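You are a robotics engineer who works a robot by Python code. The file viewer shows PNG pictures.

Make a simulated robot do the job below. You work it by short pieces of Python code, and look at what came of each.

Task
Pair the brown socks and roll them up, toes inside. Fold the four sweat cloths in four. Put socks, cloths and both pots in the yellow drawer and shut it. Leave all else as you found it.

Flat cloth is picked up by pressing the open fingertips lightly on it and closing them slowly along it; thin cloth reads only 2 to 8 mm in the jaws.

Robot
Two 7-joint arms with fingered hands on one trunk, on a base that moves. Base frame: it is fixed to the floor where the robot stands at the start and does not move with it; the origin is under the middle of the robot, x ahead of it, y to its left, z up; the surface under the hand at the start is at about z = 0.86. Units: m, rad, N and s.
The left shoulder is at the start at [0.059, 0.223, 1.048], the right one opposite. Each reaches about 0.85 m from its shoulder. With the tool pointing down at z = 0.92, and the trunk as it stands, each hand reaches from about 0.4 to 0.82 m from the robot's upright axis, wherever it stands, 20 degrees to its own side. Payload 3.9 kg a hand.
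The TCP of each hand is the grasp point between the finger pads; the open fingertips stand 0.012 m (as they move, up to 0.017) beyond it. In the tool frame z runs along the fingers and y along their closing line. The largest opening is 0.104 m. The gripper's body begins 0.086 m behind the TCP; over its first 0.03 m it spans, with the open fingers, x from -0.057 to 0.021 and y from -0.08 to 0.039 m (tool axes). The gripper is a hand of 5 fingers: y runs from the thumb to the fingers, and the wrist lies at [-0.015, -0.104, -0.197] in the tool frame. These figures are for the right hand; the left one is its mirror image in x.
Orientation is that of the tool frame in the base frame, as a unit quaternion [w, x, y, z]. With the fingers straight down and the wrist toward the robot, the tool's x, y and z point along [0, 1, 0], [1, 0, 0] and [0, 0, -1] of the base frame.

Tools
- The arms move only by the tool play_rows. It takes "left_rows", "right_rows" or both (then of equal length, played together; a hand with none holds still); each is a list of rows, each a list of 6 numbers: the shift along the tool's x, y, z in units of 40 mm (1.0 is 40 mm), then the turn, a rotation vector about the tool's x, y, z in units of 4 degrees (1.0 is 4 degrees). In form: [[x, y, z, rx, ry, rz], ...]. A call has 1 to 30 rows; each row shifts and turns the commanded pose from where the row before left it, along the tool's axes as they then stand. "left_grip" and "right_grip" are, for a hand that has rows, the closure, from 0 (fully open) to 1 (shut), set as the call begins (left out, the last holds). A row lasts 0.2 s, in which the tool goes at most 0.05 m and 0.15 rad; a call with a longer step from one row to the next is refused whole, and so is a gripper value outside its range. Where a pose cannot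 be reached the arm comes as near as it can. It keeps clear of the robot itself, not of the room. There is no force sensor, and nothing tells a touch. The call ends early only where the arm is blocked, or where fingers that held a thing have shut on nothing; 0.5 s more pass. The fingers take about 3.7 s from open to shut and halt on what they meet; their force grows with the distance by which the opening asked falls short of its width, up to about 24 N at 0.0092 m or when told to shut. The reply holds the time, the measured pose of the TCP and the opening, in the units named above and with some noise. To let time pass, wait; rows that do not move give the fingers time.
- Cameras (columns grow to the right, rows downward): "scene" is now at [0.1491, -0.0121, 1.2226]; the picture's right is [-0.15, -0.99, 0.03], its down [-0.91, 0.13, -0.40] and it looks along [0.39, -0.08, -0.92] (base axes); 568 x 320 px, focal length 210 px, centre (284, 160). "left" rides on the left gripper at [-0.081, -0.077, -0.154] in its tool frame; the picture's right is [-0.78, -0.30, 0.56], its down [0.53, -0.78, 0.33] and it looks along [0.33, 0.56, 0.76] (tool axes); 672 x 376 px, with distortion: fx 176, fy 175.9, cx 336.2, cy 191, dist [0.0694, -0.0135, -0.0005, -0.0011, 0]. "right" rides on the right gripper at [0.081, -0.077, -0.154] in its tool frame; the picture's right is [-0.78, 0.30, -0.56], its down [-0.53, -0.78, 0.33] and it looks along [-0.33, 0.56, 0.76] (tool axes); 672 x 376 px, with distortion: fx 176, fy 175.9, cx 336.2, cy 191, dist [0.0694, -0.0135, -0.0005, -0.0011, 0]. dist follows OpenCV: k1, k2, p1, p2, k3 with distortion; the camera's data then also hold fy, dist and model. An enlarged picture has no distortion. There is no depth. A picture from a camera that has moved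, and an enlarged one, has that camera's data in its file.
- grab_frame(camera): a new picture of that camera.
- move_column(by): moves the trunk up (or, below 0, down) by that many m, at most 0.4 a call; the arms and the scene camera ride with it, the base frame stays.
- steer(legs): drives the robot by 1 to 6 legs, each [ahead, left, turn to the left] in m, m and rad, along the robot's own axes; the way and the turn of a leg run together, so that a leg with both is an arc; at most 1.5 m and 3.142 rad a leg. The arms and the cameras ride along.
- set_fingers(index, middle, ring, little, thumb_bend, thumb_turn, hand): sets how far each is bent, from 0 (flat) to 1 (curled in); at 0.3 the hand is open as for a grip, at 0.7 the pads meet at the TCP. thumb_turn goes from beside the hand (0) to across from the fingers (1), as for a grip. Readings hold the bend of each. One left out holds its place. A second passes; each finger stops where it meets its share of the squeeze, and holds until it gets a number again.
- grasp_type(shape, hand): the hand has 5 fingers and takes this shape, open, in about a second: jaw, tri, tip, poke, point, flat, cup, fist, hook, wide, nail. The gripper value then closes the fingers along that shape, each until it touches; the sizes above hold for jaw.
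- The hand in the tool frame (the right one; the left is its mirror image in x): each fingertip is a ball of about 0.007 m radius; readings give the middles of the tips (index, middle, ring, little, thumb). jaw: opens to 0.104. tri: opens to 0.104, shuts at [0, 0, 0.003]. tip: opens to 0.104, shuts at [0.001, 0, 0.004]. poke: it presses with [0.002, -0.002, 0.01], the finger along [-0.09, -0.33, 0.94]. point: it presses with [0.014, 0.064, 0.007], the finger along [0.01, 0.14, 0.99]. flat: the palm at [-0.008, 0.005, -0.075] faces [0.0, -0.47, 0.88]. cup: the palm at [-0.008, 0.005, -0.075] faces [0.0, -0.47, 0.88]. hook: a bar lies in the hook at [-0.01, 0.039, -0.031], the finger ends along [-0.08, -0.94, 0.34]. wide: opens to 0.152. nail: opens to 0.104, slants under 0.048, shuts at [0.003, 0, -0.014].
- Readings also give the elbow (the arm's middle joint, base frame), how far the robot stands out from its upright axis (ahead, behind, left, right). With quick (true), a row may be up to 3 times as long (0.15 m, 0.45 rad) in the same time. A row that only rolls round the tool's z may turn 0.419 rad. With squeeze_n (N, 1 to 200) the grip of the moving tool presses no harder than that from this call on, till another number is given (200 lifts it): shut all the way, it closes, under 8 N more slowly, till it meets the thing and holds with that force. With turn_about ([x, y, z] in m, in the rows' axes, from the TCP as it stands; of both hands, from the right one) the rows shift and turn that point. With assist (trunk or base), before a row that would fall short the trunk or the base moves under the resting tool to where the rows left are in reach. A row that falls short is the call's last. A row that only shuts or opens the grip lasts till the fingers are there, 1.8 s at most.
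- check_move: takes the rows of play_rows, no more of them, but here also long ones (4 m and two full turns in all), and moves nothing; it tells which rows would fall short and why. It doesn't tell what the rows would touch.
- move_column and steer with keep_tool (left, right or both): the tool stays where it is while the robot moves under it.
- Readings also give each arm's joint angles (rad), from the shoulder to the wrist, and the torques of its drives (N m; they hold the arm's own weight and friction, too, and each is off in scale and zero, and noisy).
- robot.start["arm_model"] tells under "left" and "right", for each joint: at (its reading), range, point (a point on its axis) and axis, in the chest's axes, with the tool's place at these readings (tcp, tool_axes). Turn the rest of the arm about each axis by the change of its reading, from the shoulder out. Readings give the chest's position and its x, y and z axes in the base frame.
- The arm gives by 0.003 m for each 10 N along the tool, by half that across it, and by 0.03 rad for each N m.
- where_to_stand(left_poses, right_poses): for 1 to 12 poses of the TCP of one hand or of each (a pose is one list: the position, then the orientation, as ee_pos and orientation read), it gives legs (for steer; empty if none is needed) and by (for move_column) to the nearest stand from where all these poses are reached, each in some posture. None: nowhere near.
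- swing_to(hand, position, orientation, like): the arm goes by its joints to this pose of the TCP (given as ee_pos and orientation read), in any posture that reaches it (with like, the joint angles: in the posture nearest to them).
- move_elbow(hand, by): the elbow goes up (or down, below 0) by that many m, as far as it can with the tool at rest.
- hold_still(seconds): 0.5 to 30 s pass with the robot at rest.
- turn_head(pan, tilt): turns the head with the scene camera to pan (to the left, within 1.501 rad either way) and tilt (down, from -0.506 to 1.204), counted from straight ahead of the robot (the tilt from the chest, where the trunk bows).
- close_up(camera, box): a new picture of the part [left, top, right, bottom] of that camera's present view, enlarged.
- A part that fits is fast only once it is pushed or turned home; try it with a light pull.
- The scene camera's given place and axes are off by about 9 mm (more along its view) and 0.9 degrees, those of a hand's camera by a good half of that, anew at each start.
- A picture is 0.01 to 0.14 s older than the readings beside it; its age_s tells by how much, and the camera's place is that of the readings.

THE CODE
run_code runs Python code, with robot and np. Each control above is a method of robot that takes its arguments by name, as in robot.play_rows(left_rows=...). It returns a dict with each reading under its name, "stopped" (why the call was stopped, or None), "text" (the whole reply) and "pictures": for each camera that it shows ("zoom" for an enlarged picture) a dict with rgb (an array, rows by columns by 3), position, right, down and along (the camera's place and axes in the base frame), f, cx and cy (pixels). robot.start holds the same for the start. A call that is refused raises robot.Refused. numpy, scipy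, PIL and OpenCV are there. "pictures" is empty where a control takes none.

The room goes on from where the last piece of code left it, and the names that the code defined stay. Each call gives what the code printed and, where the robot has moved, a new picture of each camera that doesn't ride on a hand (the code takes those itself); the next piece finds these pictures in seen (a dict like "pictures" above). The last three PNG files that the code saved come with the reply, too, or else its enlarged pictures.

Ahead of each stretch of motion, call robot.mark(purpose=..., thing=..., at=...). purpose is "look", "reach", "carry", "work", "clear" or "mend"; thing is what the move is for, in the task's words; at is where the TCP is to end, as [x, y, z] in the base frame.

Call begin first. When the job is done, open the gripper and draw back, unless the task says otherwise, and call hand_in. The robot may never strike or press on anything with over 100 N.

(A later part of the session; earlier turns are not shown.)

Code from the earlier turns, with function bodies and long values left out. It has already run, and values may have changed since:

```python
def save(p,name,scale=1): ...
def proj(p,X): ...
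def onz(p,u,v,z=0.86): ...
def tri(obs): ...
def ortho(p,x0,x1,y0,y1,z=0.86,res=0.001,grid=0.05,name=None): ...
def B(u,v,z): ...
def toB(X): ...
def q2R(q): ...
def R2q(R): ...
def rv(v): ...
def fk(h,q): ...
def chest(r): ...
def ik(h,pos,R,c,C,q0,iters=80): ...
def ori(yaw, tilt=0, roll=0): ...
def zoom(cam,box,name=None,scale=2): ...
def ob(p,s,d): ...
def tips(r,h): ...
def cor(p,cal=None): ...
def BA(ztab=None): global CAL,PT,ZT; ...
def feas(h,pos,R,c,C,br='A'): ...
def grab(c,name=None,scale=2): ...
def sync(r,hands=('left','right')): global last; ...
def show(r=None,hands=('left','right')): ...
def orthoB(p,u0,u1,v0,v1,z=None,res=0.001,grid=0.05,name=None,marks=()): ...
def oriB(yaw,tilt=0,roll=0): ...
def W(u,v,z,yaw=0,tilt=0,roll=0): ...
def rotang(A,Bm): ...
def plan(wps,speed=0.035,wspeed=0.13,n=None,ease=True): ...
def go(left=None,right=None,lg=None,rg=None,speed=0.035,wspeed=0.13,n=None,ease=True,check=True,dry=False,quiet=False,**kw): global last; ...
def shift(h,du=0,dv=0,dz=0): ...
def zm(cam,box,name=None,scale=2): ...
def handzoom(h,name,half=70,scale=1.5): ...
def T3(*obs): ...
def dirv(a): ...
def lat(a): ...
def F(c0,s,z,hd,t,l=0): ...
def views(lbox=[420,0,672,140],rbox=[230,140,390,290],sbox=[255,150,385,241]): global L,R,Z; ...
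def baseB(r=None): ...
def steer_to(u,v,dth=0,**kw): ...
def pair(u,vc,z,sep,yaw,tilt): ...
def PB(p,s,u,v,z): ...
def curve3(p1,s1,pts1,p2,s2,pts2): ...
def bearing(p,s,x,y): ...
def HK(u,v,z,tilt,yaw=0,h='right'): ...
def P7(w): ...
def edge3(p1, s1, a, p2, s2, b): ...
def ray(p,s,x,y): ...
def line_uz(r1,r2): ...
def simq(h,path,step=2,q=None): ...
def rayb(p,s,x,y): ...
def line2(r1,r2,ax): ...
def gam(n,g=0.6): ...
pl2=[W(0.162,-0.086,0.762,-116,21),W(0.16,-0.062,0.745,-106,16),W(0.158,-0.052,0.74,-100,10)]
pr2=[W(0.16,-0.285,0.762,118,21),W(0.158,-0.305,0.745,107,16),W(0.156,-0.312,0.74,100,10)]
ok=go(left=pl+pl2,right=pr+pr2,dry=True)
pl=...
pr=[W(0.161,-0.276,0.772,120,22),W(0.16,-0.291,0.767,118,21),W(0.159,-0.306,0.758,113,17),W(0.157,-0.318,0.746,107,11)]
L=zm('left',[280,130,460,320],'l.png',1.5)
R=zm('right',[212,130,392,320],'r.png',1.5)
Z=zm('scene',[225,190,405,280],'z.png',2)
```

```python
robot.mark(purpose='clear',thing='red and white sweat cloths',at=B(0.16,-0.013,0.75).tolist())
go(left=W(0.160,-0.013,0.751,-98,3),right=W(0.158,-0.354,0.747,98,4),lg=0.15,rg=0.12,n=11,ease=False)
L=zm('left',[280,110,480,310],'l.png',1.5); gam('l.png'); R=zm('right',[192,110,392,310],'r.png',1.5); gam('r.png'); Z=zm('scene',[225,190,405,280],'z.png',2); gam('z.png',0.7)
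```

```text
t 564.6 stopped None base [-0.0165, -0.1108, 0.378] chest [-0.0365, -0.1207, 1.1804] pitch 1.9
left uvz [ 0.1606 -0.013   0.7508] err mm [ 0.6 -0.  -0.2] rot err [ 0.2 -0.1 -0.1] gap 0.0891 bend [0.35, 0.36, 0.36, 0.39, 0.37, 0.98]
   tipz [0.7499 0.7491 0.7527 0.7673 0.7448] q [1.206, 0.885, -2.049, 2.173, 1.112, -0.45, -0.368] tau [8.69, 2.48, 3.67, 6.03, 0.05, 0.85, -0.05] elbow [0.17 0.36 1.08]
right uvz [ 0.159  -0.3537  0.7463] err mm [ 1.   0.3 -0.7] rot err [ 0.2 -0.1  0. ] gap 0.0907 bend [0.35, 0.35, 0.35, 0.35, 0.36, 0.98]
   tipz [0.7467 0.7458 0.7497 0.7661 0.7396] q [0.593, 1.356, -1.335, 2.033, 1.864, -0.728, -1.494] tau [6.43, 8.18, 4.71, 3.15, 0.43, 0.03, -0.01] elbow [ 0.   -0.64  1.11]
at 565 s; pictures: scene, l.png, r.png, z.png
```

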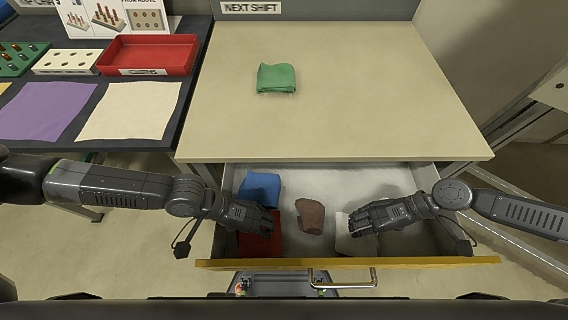

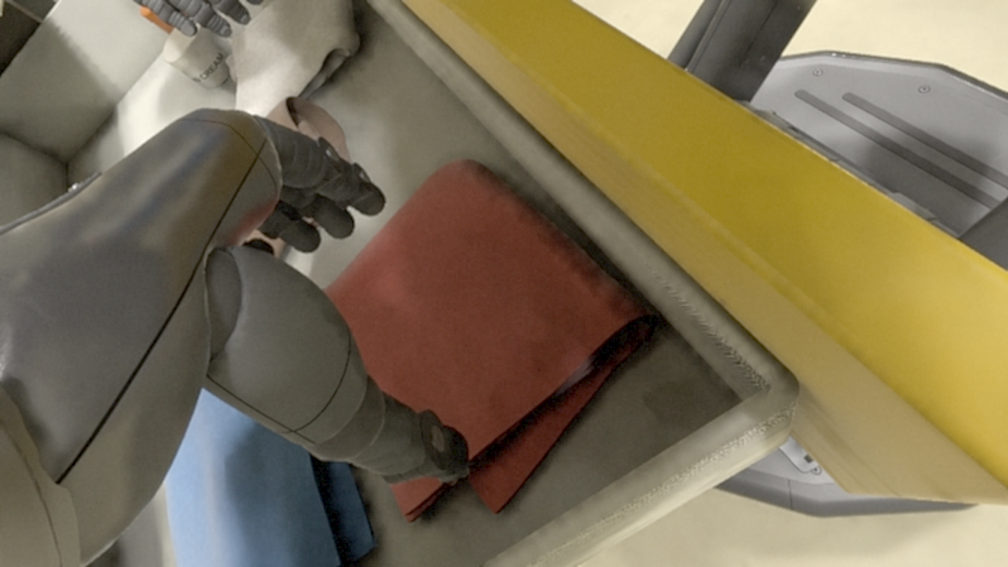

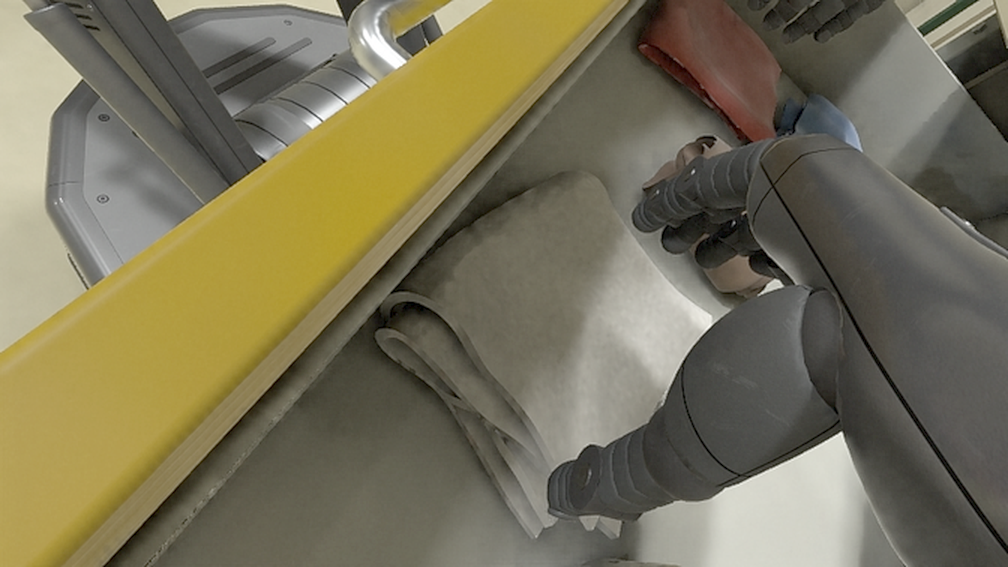

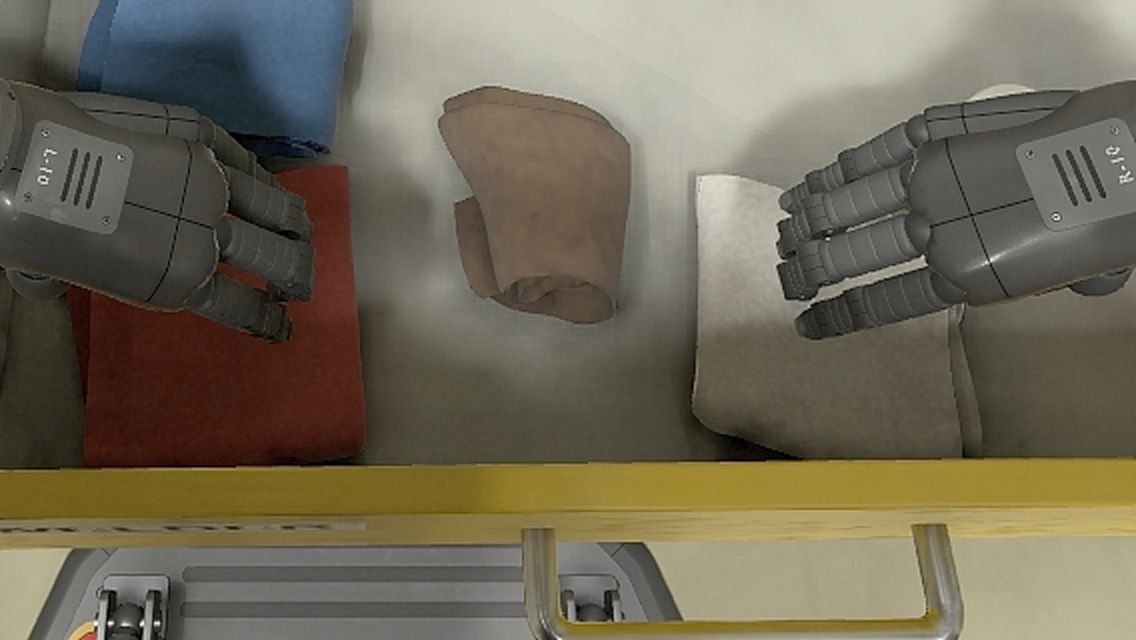

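```python
prg=[W(0.172,-0.352,0.80,93,3),W(0.24,-0.32,0.89,65,1),W(0.40,-0.20,0.945,25,3),W(0.598,-0.083,0.915,0,8)]
print('right',go(right=prg,dry=True)); simq('right',prg,4)
push=[W(0.20,-0.04,0.778,-18,65),W(0.34,-0.04,0.778,-18,65)]
cl={'a':[W(0.175,-0.013,0.83,-85,8),W(0.17,-0.02,0.885,-40,40),W(0.03,-0.03,0.875,-20,62),W(0.03,-0.04,0.778,-18,65)],
'b':[W(0.20,-0.013,0.82,-70,5),W(0.23,-0.03,0.885,-20,42),W(0.03,-0.03,0.875,-15,63),W(0.03,-0.04,0.778,-18,65)],
'c':[W(0.16,-0.013,0.85,-90,20),W(0.03,0.0,0.875,-70,50),W(0.02,-0.02,0.82,-45,62),W(0.03,-0.04,0.778,-25,65)]}
for k,p in cl.items():
    print(k); go(left=p+push,dry=True); simq('left',p+push,4)
```

```text
CHECK 20 rows: every row is in reach
right True
   0 0.0 [ 0.61  1.38 -1.32  2.06  1.87 -0.74 -1.46] [[0.0, -0.64, 1.11], [0.19, -0.47, 0.95]]
   4 0.0 [ 0.79  1.48 -1.2   2.29  1.66 -0.72 -0.71] [[-0.01, -0.65, 1.15], [0.2, -0.44, 1.06]]
   8 0.0 [ 0.98  1.17 -1.1   2.3   1.15 -0.98  0.28] [[0.07, -0.62, 1.1], [0.24, -0.36, 1.12]]
   12 0.0 [ 1.12  0.67 -1.13  2.02  0.77 -1.34  0.8 ] [[0.19, -0.51, 1.06], [0.32, -0.25, 1.14]]
   16 0.0 [ 1.2   0.29 -1.18  1.49  0.55 -1.33  0.94] [[0.25, -0.4, 1.06], [0.41, -0.15, 1.12]]
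   19 0.0 [ 1.25  0.05 -1.2   1.06  0.45 -1.2   0.99] [[0.27, -0.32, 1.07], [0.47, -0.1, 1.1]]
a
CHECK 28 rows: left hand would fall short: row 6, 7, 8, 9, 10, 11, 12, 13, 14, 15 (row 6: joint 4 at its end (1 is at the shoulder); short by 0.003 m and 0.035 rad; another posture of the arm reaches the last pose; with assist the robot looks for a place from which the rows are in reach)
   0 0.0 [ 1.22  0.91 -2.03  2.2   1.11 -0.45 -0.34] [[0.16, 0.37, 1.09], [0.19, 0.1, 0.96]]
   4 0.0 [ 1.01  1.19 -1.73  2.47  0.62 -0.44  0.25] [[0.08, 0.42, 1.1], [0.14, 0.14, 1.01]]
   8 0.027 [-0.27  1.1  -0.7   2.48 -0.34 -0.28  0.84] [[-0.07, 0.41, 1.02], [0.07, 0.15, 0.96]]
   12 0.0 [-1.12  0.51 -0.42  2.42  0.34  0.36 -0.53] [[-0.29, 0.28, 1.05], [-0.09, 0.1, 0.92]]
   16 0.0 [-0.91  0.44 -0.75  1.83  0.39  1.11 -0.67] [[-0.27, 0.26, 0.99], [-0.18, 0.05, 0.79]]
   20 0.0 [-0.72  0.39 -0.69  1.8   0.46  0.96 -0.61] [[-0.24, 0.24, 0.94], [-0.09, 0.04, 0.77]]
   24 0.0 [-0.41  0.31 -0.59  1.76  0.58  0.65 -0.57] [[-0.16, 0.22, 0.89], [0.06, 0.04, 0.77]]
   27 0.0 [-0.23  0.27 -0.55  1.66  0.62  0.56 -0.53] [[-0.1, 0.2, 0.87], [0.13, 0.04, 0.77]]
b
CHECK 33 rows: left hand would fall short: row 8, 9, 10, 11, 12, 13, 14, 15, 16, 17, 18, 19, 20, 21, 22, 23, 24, 25, 26 (row 8: joint 4 at its end (1 is at the shoulder); short by 0.011 m and 0.122 rad; another posture of the arm reaches the last pose; with assist the robot looks for a place from which the rows are in reach)
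   0 0.0 [ 1.2   0.91 -2.02  2.19  1.09 -0.46 -0.32] [[0.16, 0.37, 1.09], [0.19, 0.1, 0.95]]
   4 0.0 [ 1.03  1.05 -1.69  2.38  0.65 -0.66  0.37] [[0.12, 0.4, 1.08], [0.17, 0.11, 1.01]]
   8 0.015 [ 0.66  1.09 -1.5   2.48 -0.21 -0.74  1.05] [[0.07, 0.4, 1.04], [0.12, 0.11, 0.99]]
   12 0.009 [ 0.45  0.89 -1.61  2.48 -0.94 -1.22  1.45] [[0.05, 0.37, 0.98], [0.05, 0.06, 0.96]]
   16 0.0 [ 0.09  0.8  -1.84  2.36 -1.72 -1.47  1.57] [[-0.03, 0.35, 0.94], [-0.09, 0.05, 0.92]]
   20 0.0 [-0.06  0.66 -1.93  1.95 -2.05 -1.7   1.76] [[-0.07, 0.31, 0.91], [-0.18, 0.04, 0.83]]
   24 0.0 [ 0.05  0.62 -1.87  1.77 -1.93 -1.66  1.96] [[-0.04, 0.3, 0.9], [-0.13, 0.04, 0.77]]
   28 0.0 [ 0.31  0.65 -1.72  1.79 -1.67 -1.43  2.07] [[0.04, 0.31, 0.92], [0.03, 0.04, 0.77]]
   32 0.0 [ 0.47  0.61 -1.64  1.66 -1.54 -1.27  2.18] [[0.08, 0.3, 0.93], [0.13, 0.04, 0.77]]
c
CHECK 25 rows: left hand would fall short: row 12, 13, 14, 15 (row 12: the arm would meet the robot's body; short by 0.02 m and 0.122 rad; another posture of the arm reaches the last pose; with assist the robot looks for a place from which the rows are in reach)
   0 0.0 [ 1.23  0.92 -2.05  2.2   1.16 -0.42 -0.4 ] [[0.16, 0.37, 1.09], [0.19, 0.11, 0.95]]
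   4 0.0 [ 1.04  1.3  -1.87  2.41  2.05 -0.15 -1.35] [[0.05, 0.43, 1.12], [0.14, 0.17, 0.99]]
   8 0.004 [-1.12  1.   -0.2   2.36  2.83 -0.58 -2.73] [[-0.19, 0.4, 1.09], [-0.04, 0.21, 0.91]]
   12 0.0 [-1.12  0.34 -0.25  1.96  2.77 -0.97 -2.97] [[-0.31, 0.23, 1.03], [-0.14, 0.13, 0.81]]
   16 0.0 [-1.03 -0.11 -0.11  1.78  2.63 -1.07 -2.95] [[-0.31, 0.09, 1.0], [-0.13, 0.06, 0.77]]
   20 0.0 [-0.68 -0.16 -0.12  1.79  2.59 -0.71 -2.84] [[-0.23, 0.07, 0.92], [0.02, 0.04, 0.77]]
   24 0.0 [-0.37 -0.14 -0.11  1.67  2.58 -0.54 -2.77] [[-0.15, 0.08, 0.87], [0.13, 0.04, 0.77]]
at 565 s; pictures: scene
```

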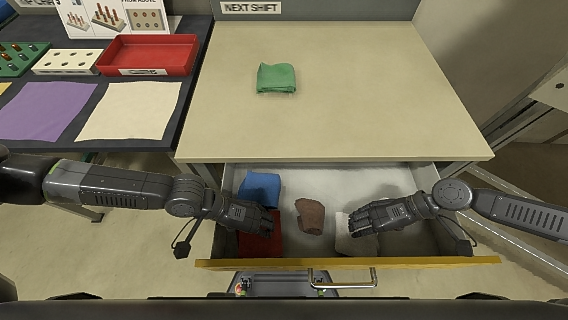

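```python
robot.mark(purpose='reach',thing='green sweat cloth',at=B(0.611,-0.083,0.875).tolist())
plp=[W(0.172,-0.012,0.81,-95,3),W(0.225,0.04,0.885,-85,3),W(0.27,0.11,0.93,-78,4),W(0.285,0.14,0.945,-75,5)]
ok=go(left=plp,right=prg,dry=True); simq('left',plp,3)
if ok:
    go(left=plp,right=prg,rg=None,speed=0.036)
    R=zm('right',[230,130,410,300],'r.png',1.5); Z=zm('scene',[215,160,445,275],'z.png',2); gam('z.png',0.7); L=grab('left','l.png',1.5)
```

```text
CHECK 21 rows: every row is in reach
   0 0.0 [ 1.23  0.9  -2.04  2.2   1.12 -0.47 -0.36] [[0.16, 0.37, 1.09], [0.19, 0.1, 0.95]]
   3 0.0 [ 1.41  1.02 -1.97  2.33  1.3  -0.57 -0.3 ] [[0.15, 0.39, 1.14], [0.21, 0.11, 1.03]]
   6 0.0 [ 1.59  1.24 -1.9   2.29  1.7  -0.68 -0.56] [[0.09, 0.43, 1.17], [0.24, 0.18, 1.09]]
   9 0.0 [ 1.67  1.41 -1.82  2.16  1.97 -0.83 -0.79] [[0.04, 0.44, 1.18], [0.27, 0.25, 1.13]]
   10 0.0 [ 1.67  1.43 -1.81  2.14  2.   -0.84 -0.81] [[0.03, 0.45, 1.18], [0.27, 0.26, 1.13]]
t 569.7 stopped None base [-0.0165, -0.1108, 0.378] chest [-0.036, -0.1172, 1.1802] pitch 1.9
left uvz [0.2863 0.1401 0.9441] err mm [ 1.3  0.1 -0.9] rot err [-0.  -0.1 -0. ] gap 0.0891 bend [0.35, 0.36, 0.36, 0.39, 0.37, 0.98]
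   tipz [0.9453 0.9445 0.9481 0.9625 0.936 ] q [1.646, 1.428, -1.777, 2.15, 1.984, -0.845, -0.791] tau [7.08, -0.53, 4.7, 1.97, 0.31, 0.81, 0.0] elbow [0.03 0.45 1.18]
right uvz [ 0.5994 -0.0829  0.9142] err mm [ 1.4  0.1 -0.8] rot err [-0.1 -0.2 -0.1] gap 0.0907 bend [0.35, 0.35, 0.35, 0.35, 0.36, 0.98]
   tipz [0.9187 0.9179 0.9216 0.9379 0.9034] q [1.257, 0.066, -1.222, 1.079, 0.463, -1.208, 1.005] tau [19.3, -1.25, 5.58, 3.06, -0.67, 0.42, -0.05] elbow [ 0.27 -0.33  1.07]
at 570 s; pictures: scene, r.png, z.png, l.png
```

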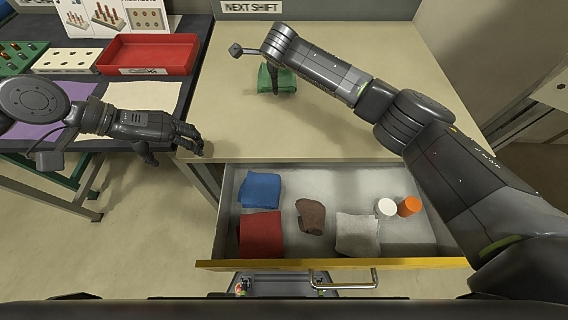

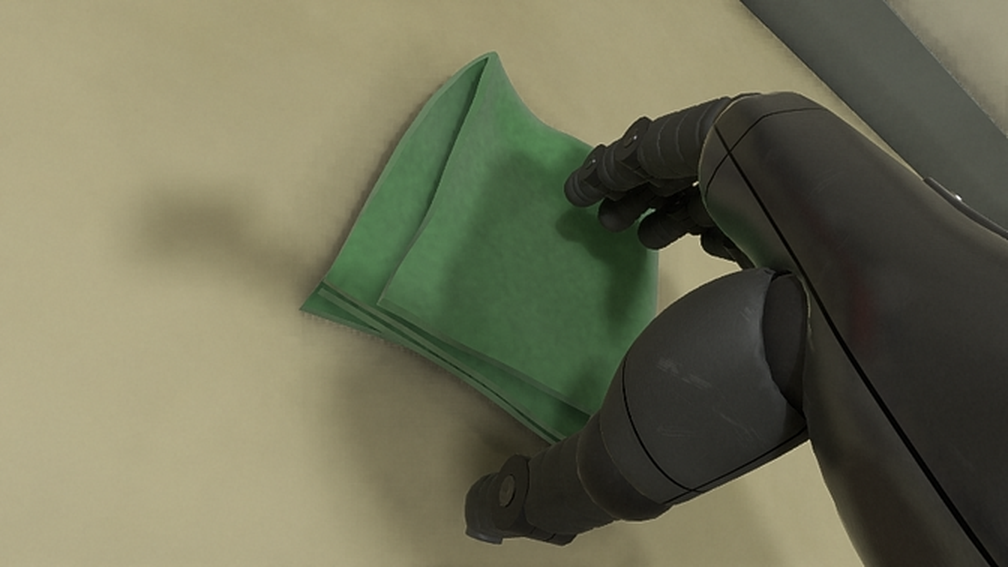

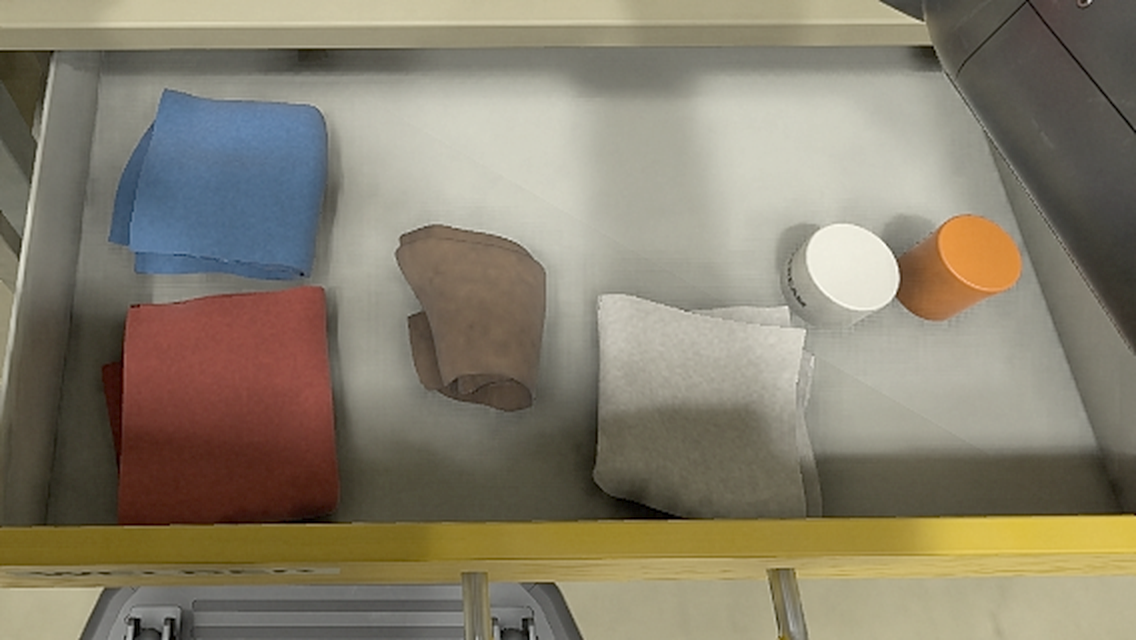

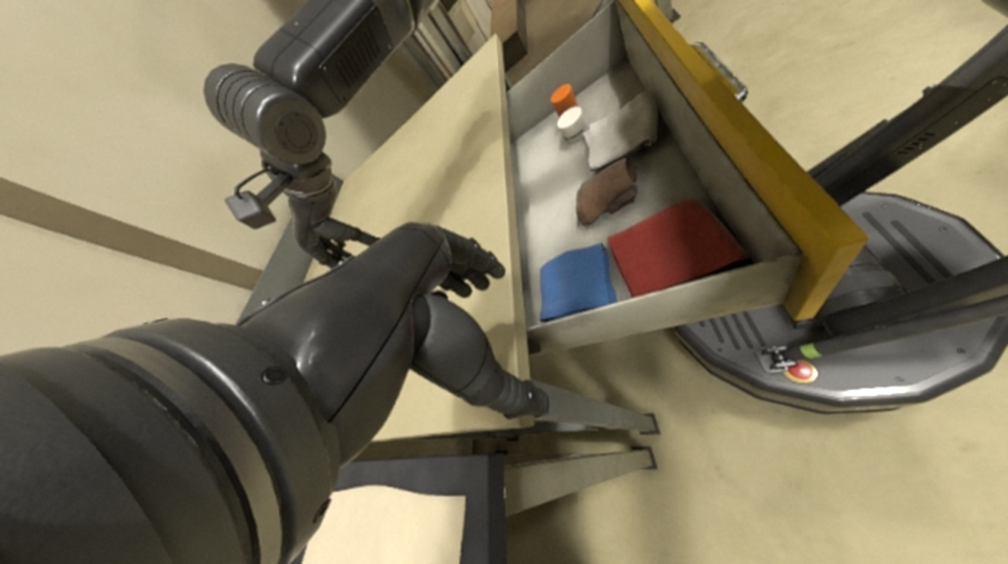

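```python
print('red lower',PB(Z,2,103,365,0.678),'upper',PB(Z,2,131,305,0.683),'far upper',PB(Z,2,322,287,0.69))
print('white',[PB(Z,2,x,y,z) for x,y,z in [(600,295,0.695),(805,330,0.688),(788,307,0.682),(815,355,0.678)]])
print('green edge',[PB(R,1.5,x,y,z) for x,y,z in [(302,309,0.863),(400,347,0.863),(470,387,0.863),(545,440,0.863),(480,357,0.877)]])
Zr=zm('scene',[228,200,298,265],'z.png',1.7); gam('z.png',0.7); Lr=zm('left',[395,120,515,210],'l.png',1.5); gam('l.png',0.7)
```

```text
red lower [0.1923 0.0461 0.678 ] upper [0.2293 0.0309 0.683 ] far upper [ 0.2378 -0.0939  0.69  ]
white [array([ 0.2291, -0.2736,  0.695 ]), array([ 0.2071, -0.4042,  0.688 ]), array([ 0.2238, -0.3995,  0.682 ]), array([ 0.1937, -0.4114,  0.678 ])]
green edge [array([ 0.5894, -0.0192,  0.863 ]), array([ 0.5933, -0.0538,  0.863 ]), array([ 0.5922, -0.0834,  0.863 ]), array([ 0.5874, -0.1192,  0.863 ]), array([ 0.5971, -0.0774,  0.877 ])]
at 570 s; pictures: z.png, l.png
```

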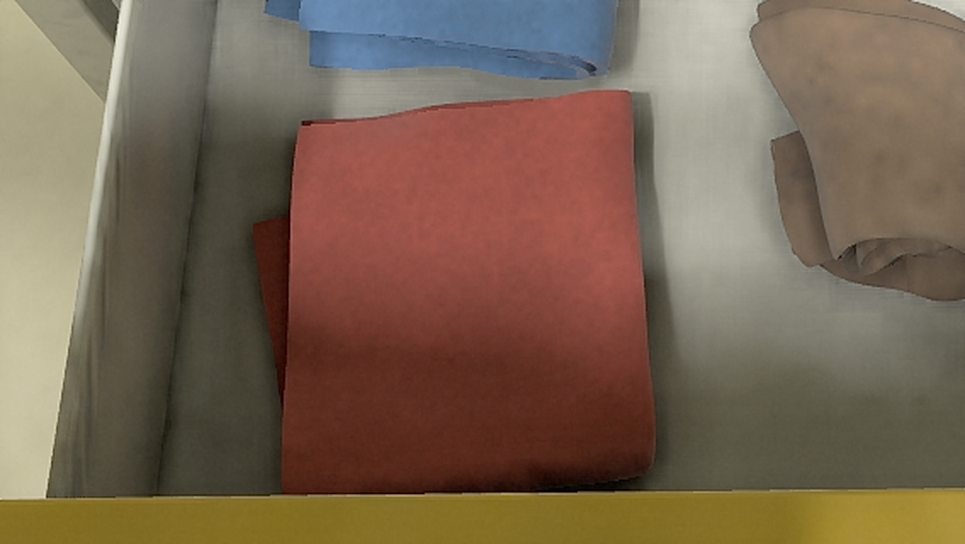

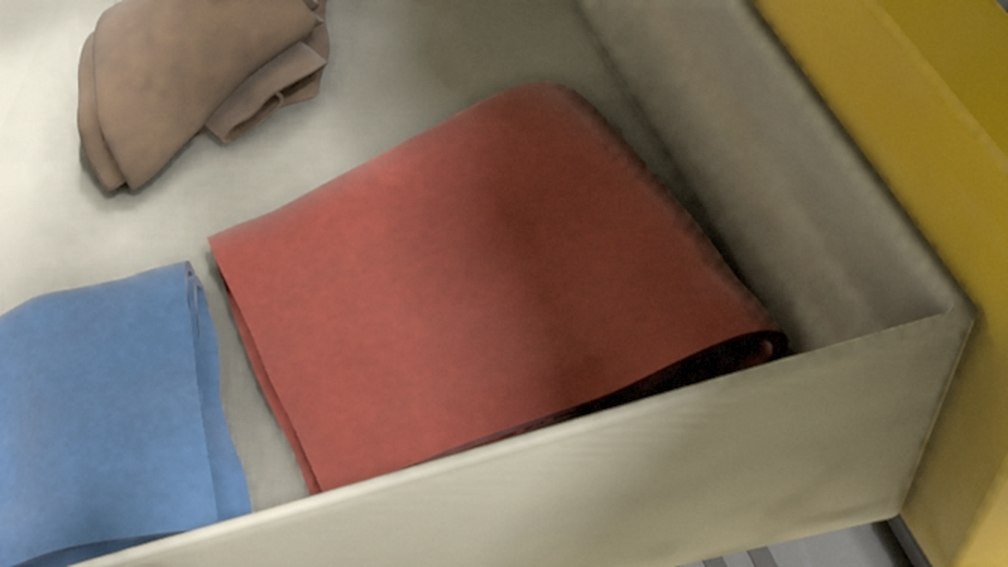

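```python
go(right=[W(0.611,-0.085,0.898,0,7.5),W(0.6145,-0.085,0.8755,0,7.5)],rg=0.44,n=7)
go(right=W(0.63,-0.085,0.8745,0,17),rg=1.0,n=10,ease=False,squeeze_n=12)
robot.mark(purpose='carry',thing='green sweat cloth into the yellow drawer',at=B(0.31,-0.32,0.725).tolist())
go(right=[W(0.632,-0.085,0.90,0,14),W(0.637,-0.085,0.94,0,8)],speed=0.02)
R=zm('right',[190,100,410,320],'r.png',1.5); Z=zm('scene',[235,40,325,105],'z.png',1.7)
pg=[W(0.58,-0.12,0.978,-2,4),W(0.36,-0.27,0.972,-10,0),W(0.262,-0.315,0.895,-18,0),W(0.255,-0.32,0.83,-22,10),W(0.262,-0.32,0.785,-24,18)]
pg2=[W(0.26,-0.32,0.768,-24,18),W(0.235,-0.32,0.755,-18,14),W(0.222,-0.32,0.728,-10,8),W(0.30,-0.32,0.722,-5,14)]
go(right=pg+pg2,dry=True); simq('right',pg+pg2,3)
```

```text
t 571.3 stopped None base [-0.0165, -0.1109, 0.378] chest [-0.0368, -0.1176, 1.1802] pitch 1.9
right uvz [ 0.6161 -0.085   0.8777] err mm [1.6 0.  2.2] rot err [-0.3 -0.3  0. ] gap 0.0574 bend [0.48, 0.47, 0.47, 0.48, 0.48, 1.0]
   tipz [0.8786 0.8782 0.883  0.8951 0.8698] q [1.227, 0.01, -1.225, 0.911, 0.443, -1.082, 0.97] tau [16.85, -1.71, 3.66, 2.77, -0.19, 0.22, -0.03] elbow [ 0.26 -0.31  1.06]
t 573.8 stopped None base [-0.0165, -0.1109, 0.378] chest [-0.0373, -0.1176, 1.1802] pitch 1.8
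right uvz [ 0.632  -0.0845  0.8795] err mm [2.  0.5 5. ] rot err [-0.4  0.1 -0.1] gap 0.0067 bend [0.66, 0.66, 0.7, 0.72, 0.67, 1.0]
   tipz [0.878  0.8778 0.8811 0.8917 0.8703] q [1.187, 0.037, -1.26, 0.958, 0.251, -0.988, 1.108] tau [13.77, -1.2, 3.15, 1.43, 0.37, -0.36, -0.13] elbow [ 0.26 -0.32  1.05]
t 575.7 stopped None base [-0.0165, -0.1109, 0.378] chest [-0.036, -0.1171, 1.1809] pitch 1.9
right uvz [ 0.6388 -0.0852  0.9391] err mm [ 1.8 -0.2 -0.9] rot err [-0.1  0.1 -0. ] gap 0.0047 bend [0.68, 0.68, 0.71, 0.71, 0.65, 1.0]
   tipz [0.9352 0.9365 0.9381 0.9513 0.9339] q [1.337, -0.024, -1.178, 0.829, 0.525, -1.112, 0.876] tau [20.42, -1.13, 4.77, 3.18, -0.62, 0.43, 0.0] elbow [ 0.28 -0.3   1.1 ]
CHECK 24 rows: right hand would fall short: row 14, 15, 16 (row 14: joint 4 at its end (1 is at the shoulder); short by 0.026 m and 0.017 rad; another posture of the arm reaches the last pose; with assist the robot looks for a place from which the rows are in reach)
   0 0.0 [ 1.34  0.01 -1.17  0.9   0.54 -1.17  0.89] [[0.28, -0.31, 1.1], [0.5, -0.1, 1.13]]
   3 0.0 [ 1.3   0.24 -1.13  1.38  0.59 -1.48  1.  ] [[0.27, -0.38, 1.09], [0.44, -0.15, 1.17]]
   6 0.0 [ 1.2   0.49 -1.09  1.83  0.63 -1.67  1.14] [[0.23, -0.46, 1.07], [0.36, -0.2, 1.17]]
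   9 0.0 [ 1.1   0.72 -1.03  2.19  0.7  -1.8   1.27] [[0.19, -0.52, 1.07], [0.28, -0.25, 1.17]]
   12 0.004 [ 0.91  0.91 -1.    2.48  0.64 -1.86  1.44] [[0.12, -0.57, 1.05], [0.19, -0.29, 1.14]]
   15 0.014 [ 0.04  0.63 -0.56  2.48 -0.14 -1.75  1.06] [[-0.03, -0.5, 0.91], [0.15, -0.28, 1.03]]
   18 0.0 [-0.21  0.68 -0.71  2.29 -0.58 -1.38  1.34] [[-0.09, -0.51, 0.92], [0.1, -0.28, 0.92]]
   21 0.0 [-0.2   0.82 -0.72  2.22 -0.4  -1.11  1.3 ] [[-0.08, -0.55, 0.95], [0.1, -0.32, 0.9]]
   23 0.0 [-0.06  0.79 -0.72  2.1  -0.34 -1.02  1.24] [[-0.05, -0.54, 0.94], [0.15, -0.32, 0.89]]
at 576 s; pictures: scene, r.png, z.png
```

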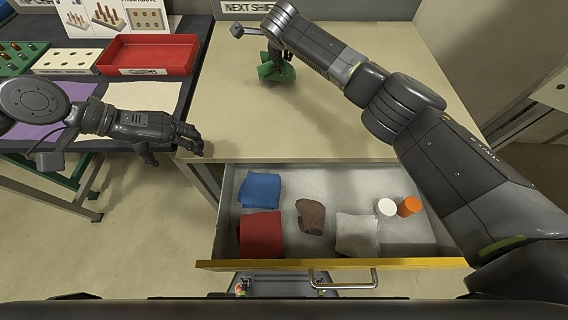

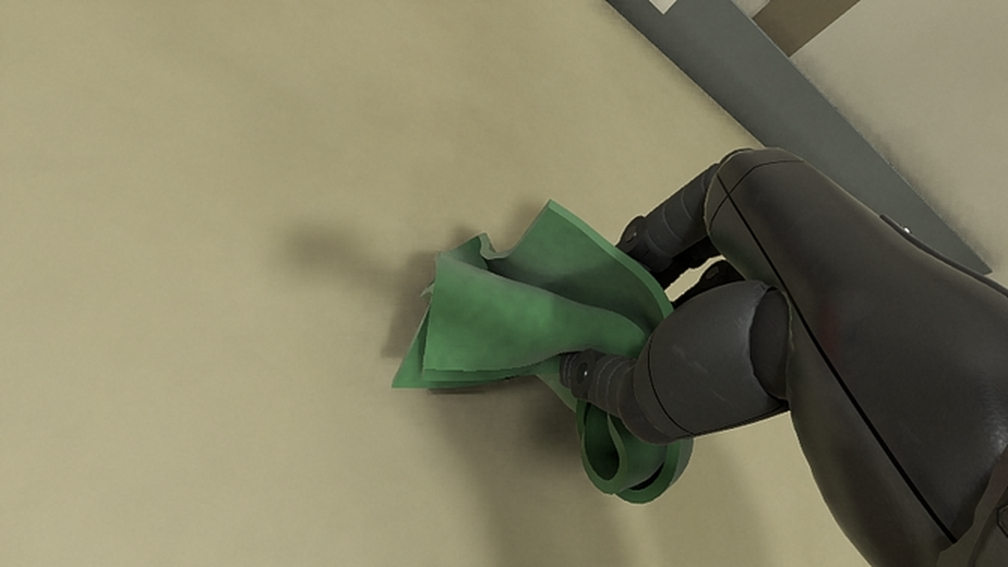

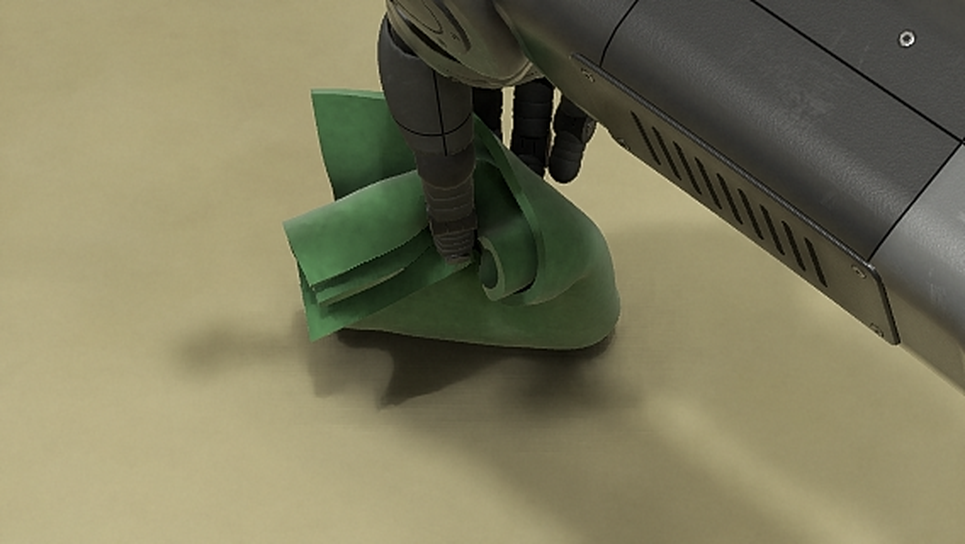

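```python
show()
p=grab('scene','s.png',2)
p2=grab('right','r.png',2)
```

```text
t 575.7 stopped None base [-0.0165, -0.1109, 0.378] chest [-0.036, -0.1171, 1.1809] pitch 1.9
left uvz [0.2858 0.1399 0.9446] err mm [ 0.8 -0.1 -0.4] rot err [-0.  -0.1 -0. ] gap 0.0891 bend [0.35, 0.36, 0.36, 0.39, 0.37, 0.98]
   tipz [0.9458 0.945  0.9486 0.963  0.9365] q [1.646, 1.429, -1.778, 2.152, 1.983, -0.843, -0.789] tau [7.66, -0.77, 4.81, 1.72, 0.46, 0.72, 0.0] elbow [0.03 0.45 1.18]
right uvz [ 0.6388 -0.0852  0.9391] err mm [ 1.8 -0.2 -0.9] rot err [-0.1  0.1 -0. ] gap 0.0047 bend [0.68, 0.68, 0.71, 0.71, 0.65, 1.0]
   tipz [0.9352 0.9365 0.9381 0.9513 0.9339] q [1.337, -0.024, -1.178, 0.829, 0.525, -1.112, 0.876] tau [20.42, -1.13, 4.77, 3.18, -0.62, 0.43, 0.0] elbow [ 0.28 -0.3   1.1 ]
at 576 s; pictures: s.png, r.png
```

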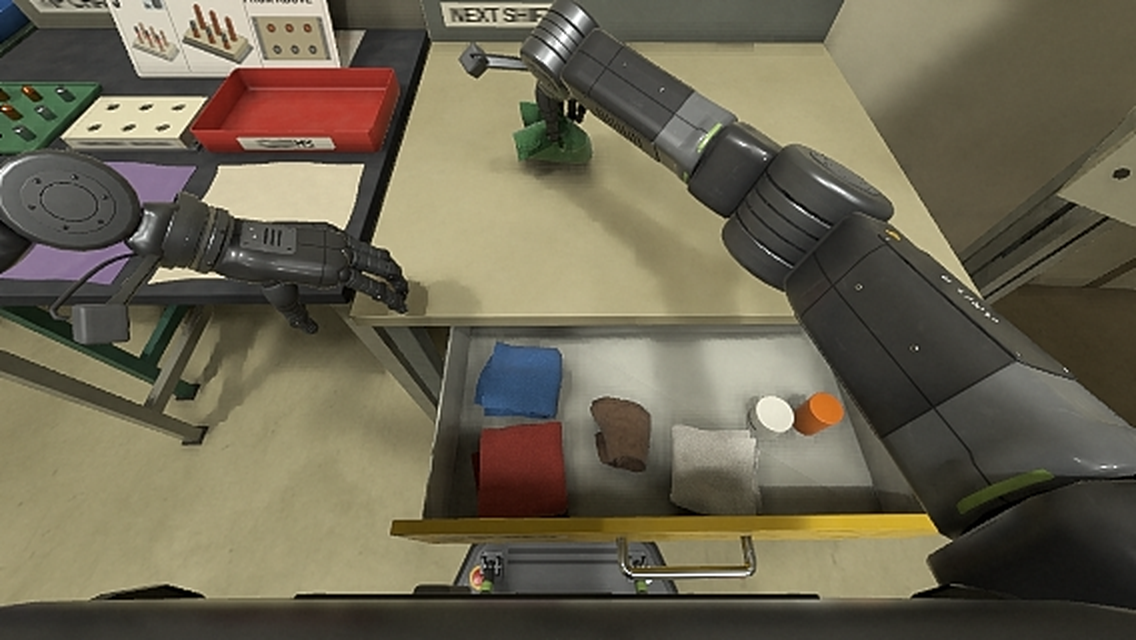

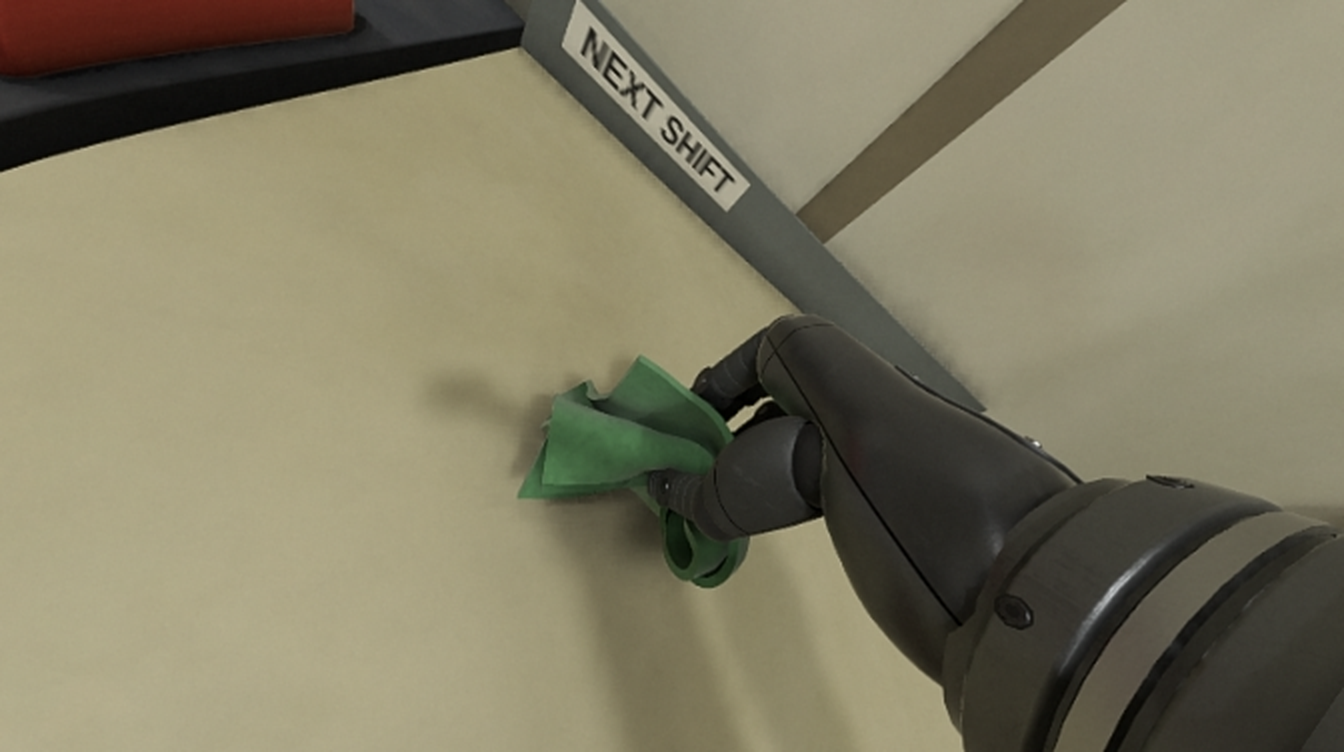

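```python
orthoB(p,0.03,0.48,-0.62,0.12,z=0.68,res=0.0007,name='o.png')
for tl,yw in [(-6,0),(-4,-8),(0,0),(-8,-15)]:
    pg=[W(0.58,-0.12,0.978,-2,4),W(0.36,-0.27,0.972,yw*0.5,tl),W(0.262,-0.315,0.895,yw,tl),W(0.257,-0.32,0.83,yw,tl+2),W(0.26,-0.32,0.79,-14,10),W(0.262,-0.32,0.77,-22,16)]
    print(tl,yw,go(right=pg,dry=True))
```

```text
CHECK 22 rows: every row is in reach
-6 0 True
CHECK 21 rows: right hand would fall short: row 14, 15 (row 14: joint 4 at its end (1 is at the shoulder); short by 0.004 m and 0.0 rad; another posture of the arm reaches the last pose; with assist the robot looks for a place from which the rows are in reach)
-4 -8 False
CHECK 21 rows: right hand would fall short: row 14 (row 14: joint 4 at its end (1 is at the shoulder); short by 0.034 m and 0.0 rad; another posture of the arm reaches the last pose; with assist the robot looks for a place from which the rows are in reach)
0 0 False
CHECK 21 rows: every row is in reach
-8 -15 True
at 576 s; pictures: scene, o.png
```

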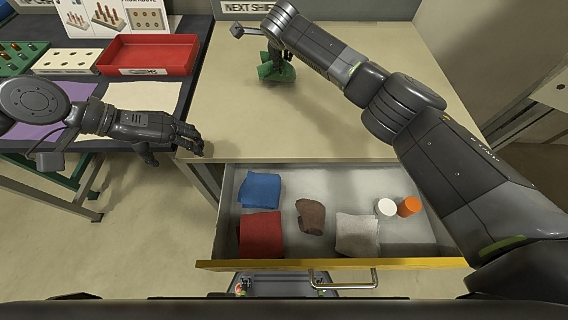

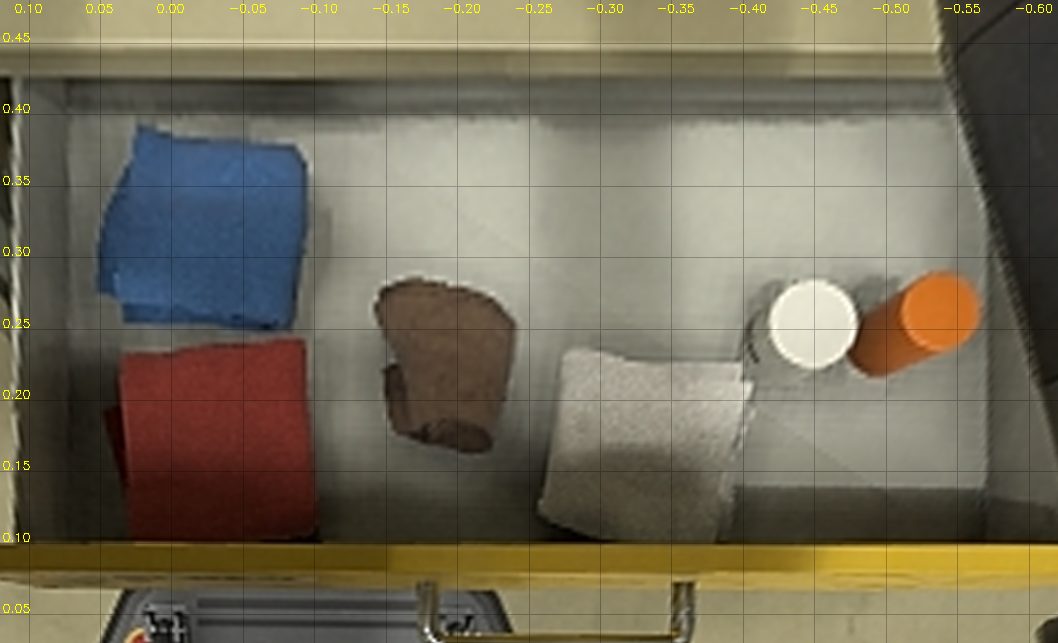

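```python
robot.mark(purpose='carry',thing='green sweat cloth',at=B(0.30,-0.32,0.722).tolist())
pg=[W(0.58,-0.12,0.978,-2,4),W(0.36,-0.27,0.974,-7,-8),W(0.257,-0.315,0.90,-15,-8),W(0.255,-0.32,0.835,-17,-6)]
if go(right=pg,dry=True):
    r=go(right=pg,speed=0.03)
    p=grab('scene','s.png',2); p2=grab('right','r.png',2); p3=grab('left','l.png',2)
```

```text
CHECK 18 rows: every row is in reach
t 580.5 stopped None base [-0.0165, -0.1108, 0.378] chest [-0.0368, -0.1194, 1.1799] pitch 1.9
right uvz [ 0.2549 -0.3202  0.8343] err mm [-0.1 -0.2 -0.7] rot err [ 0.2  0.1 -0.2] gap 0.0042 bend [0.68, 0.69, 0.71, 0.71, 0.65, 1.0]
   tipz [0.8289 0.8289 0.8326 0.8455 0.8324] q [0.714, 1.054, -1.213, 2.445, 0.433, -1.6, 1.569] tau [8.42, 5.19, 5.25, 3.59, -0.57, -0.15, 0.02] elbow [ 0.07 -0.6   1.04]
at 581 s; pictures: scene, s.png, r.png, l.png
```

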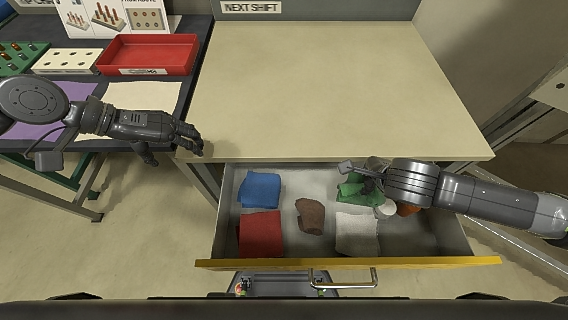

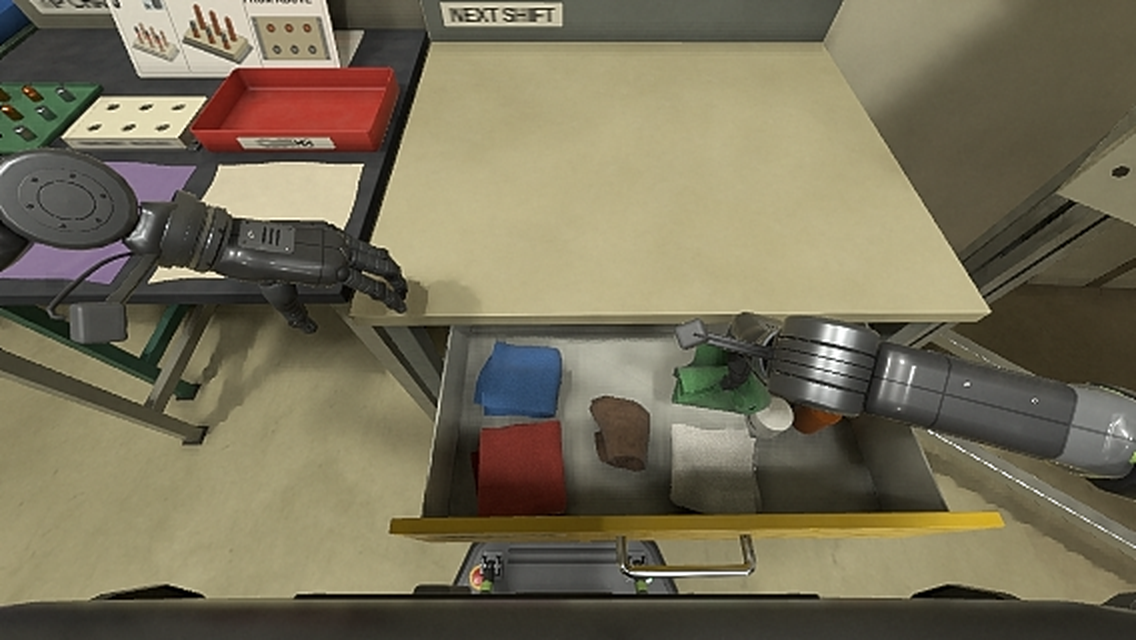

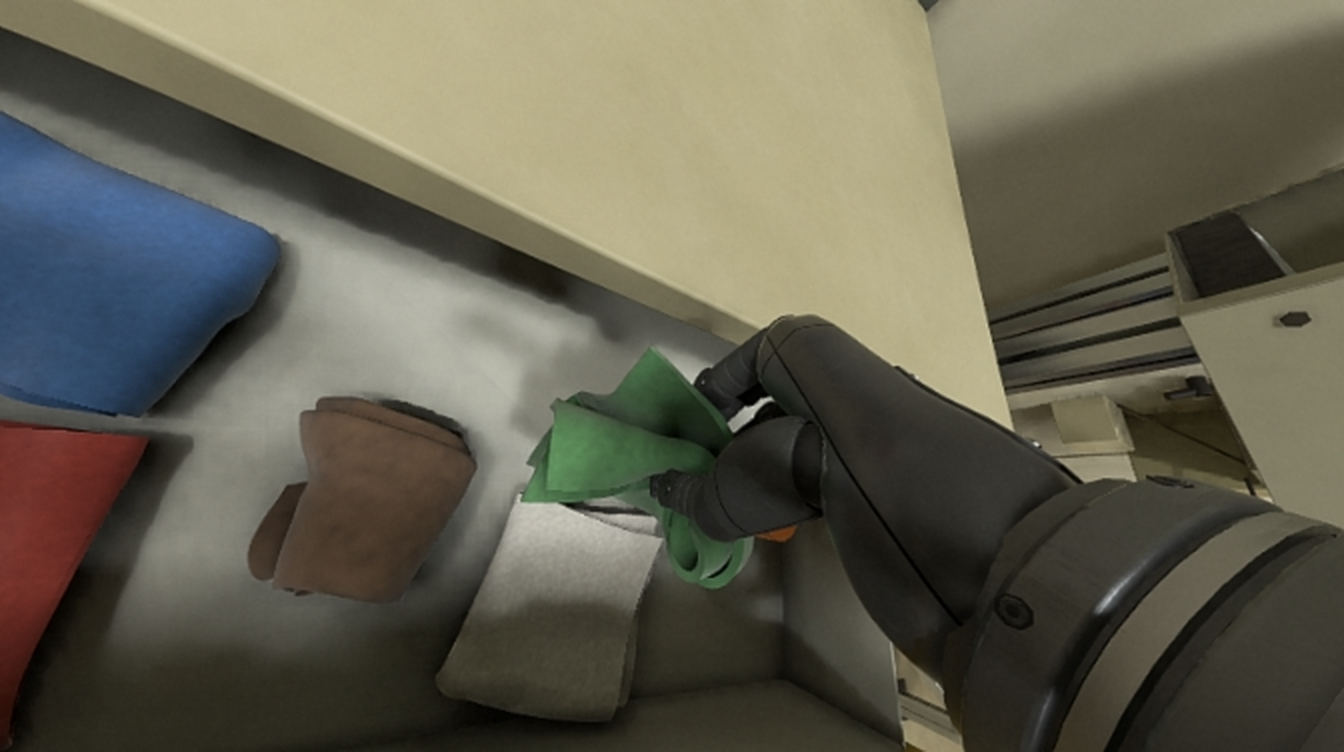

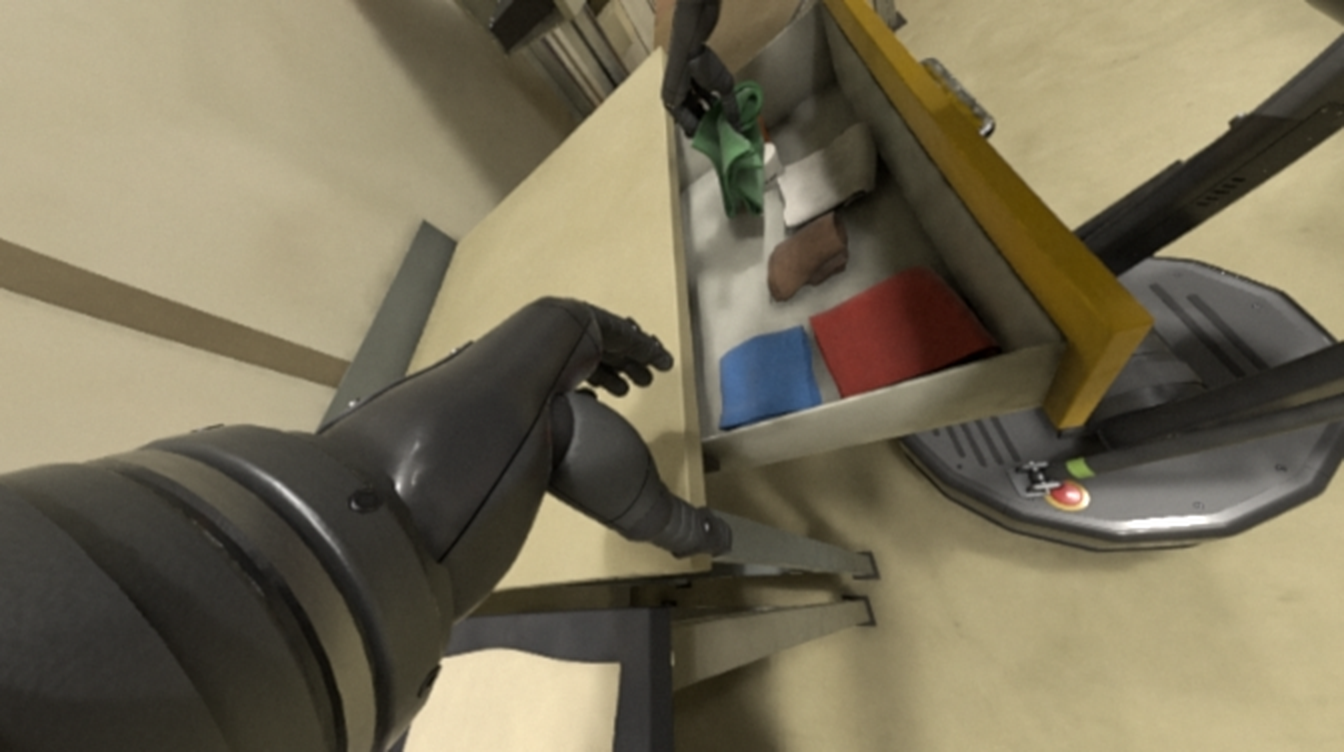

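```python
zl=zm('left',[320,20,440,130],'zl.png',2)
zs=zm('scene',[320,145,430,225],'zs.png',2)
zr=zm('right',[240,160,400,310],'zr.png',2)
print(zl['rgb'].shape,zs['rgb'].shape,zr['rgb'].shape)
```

```text
(378, 672, 3) (320, 568, 3) (378, 672, 3)
at 581 s; pictures: zl.png, zs.png, zr.png
```

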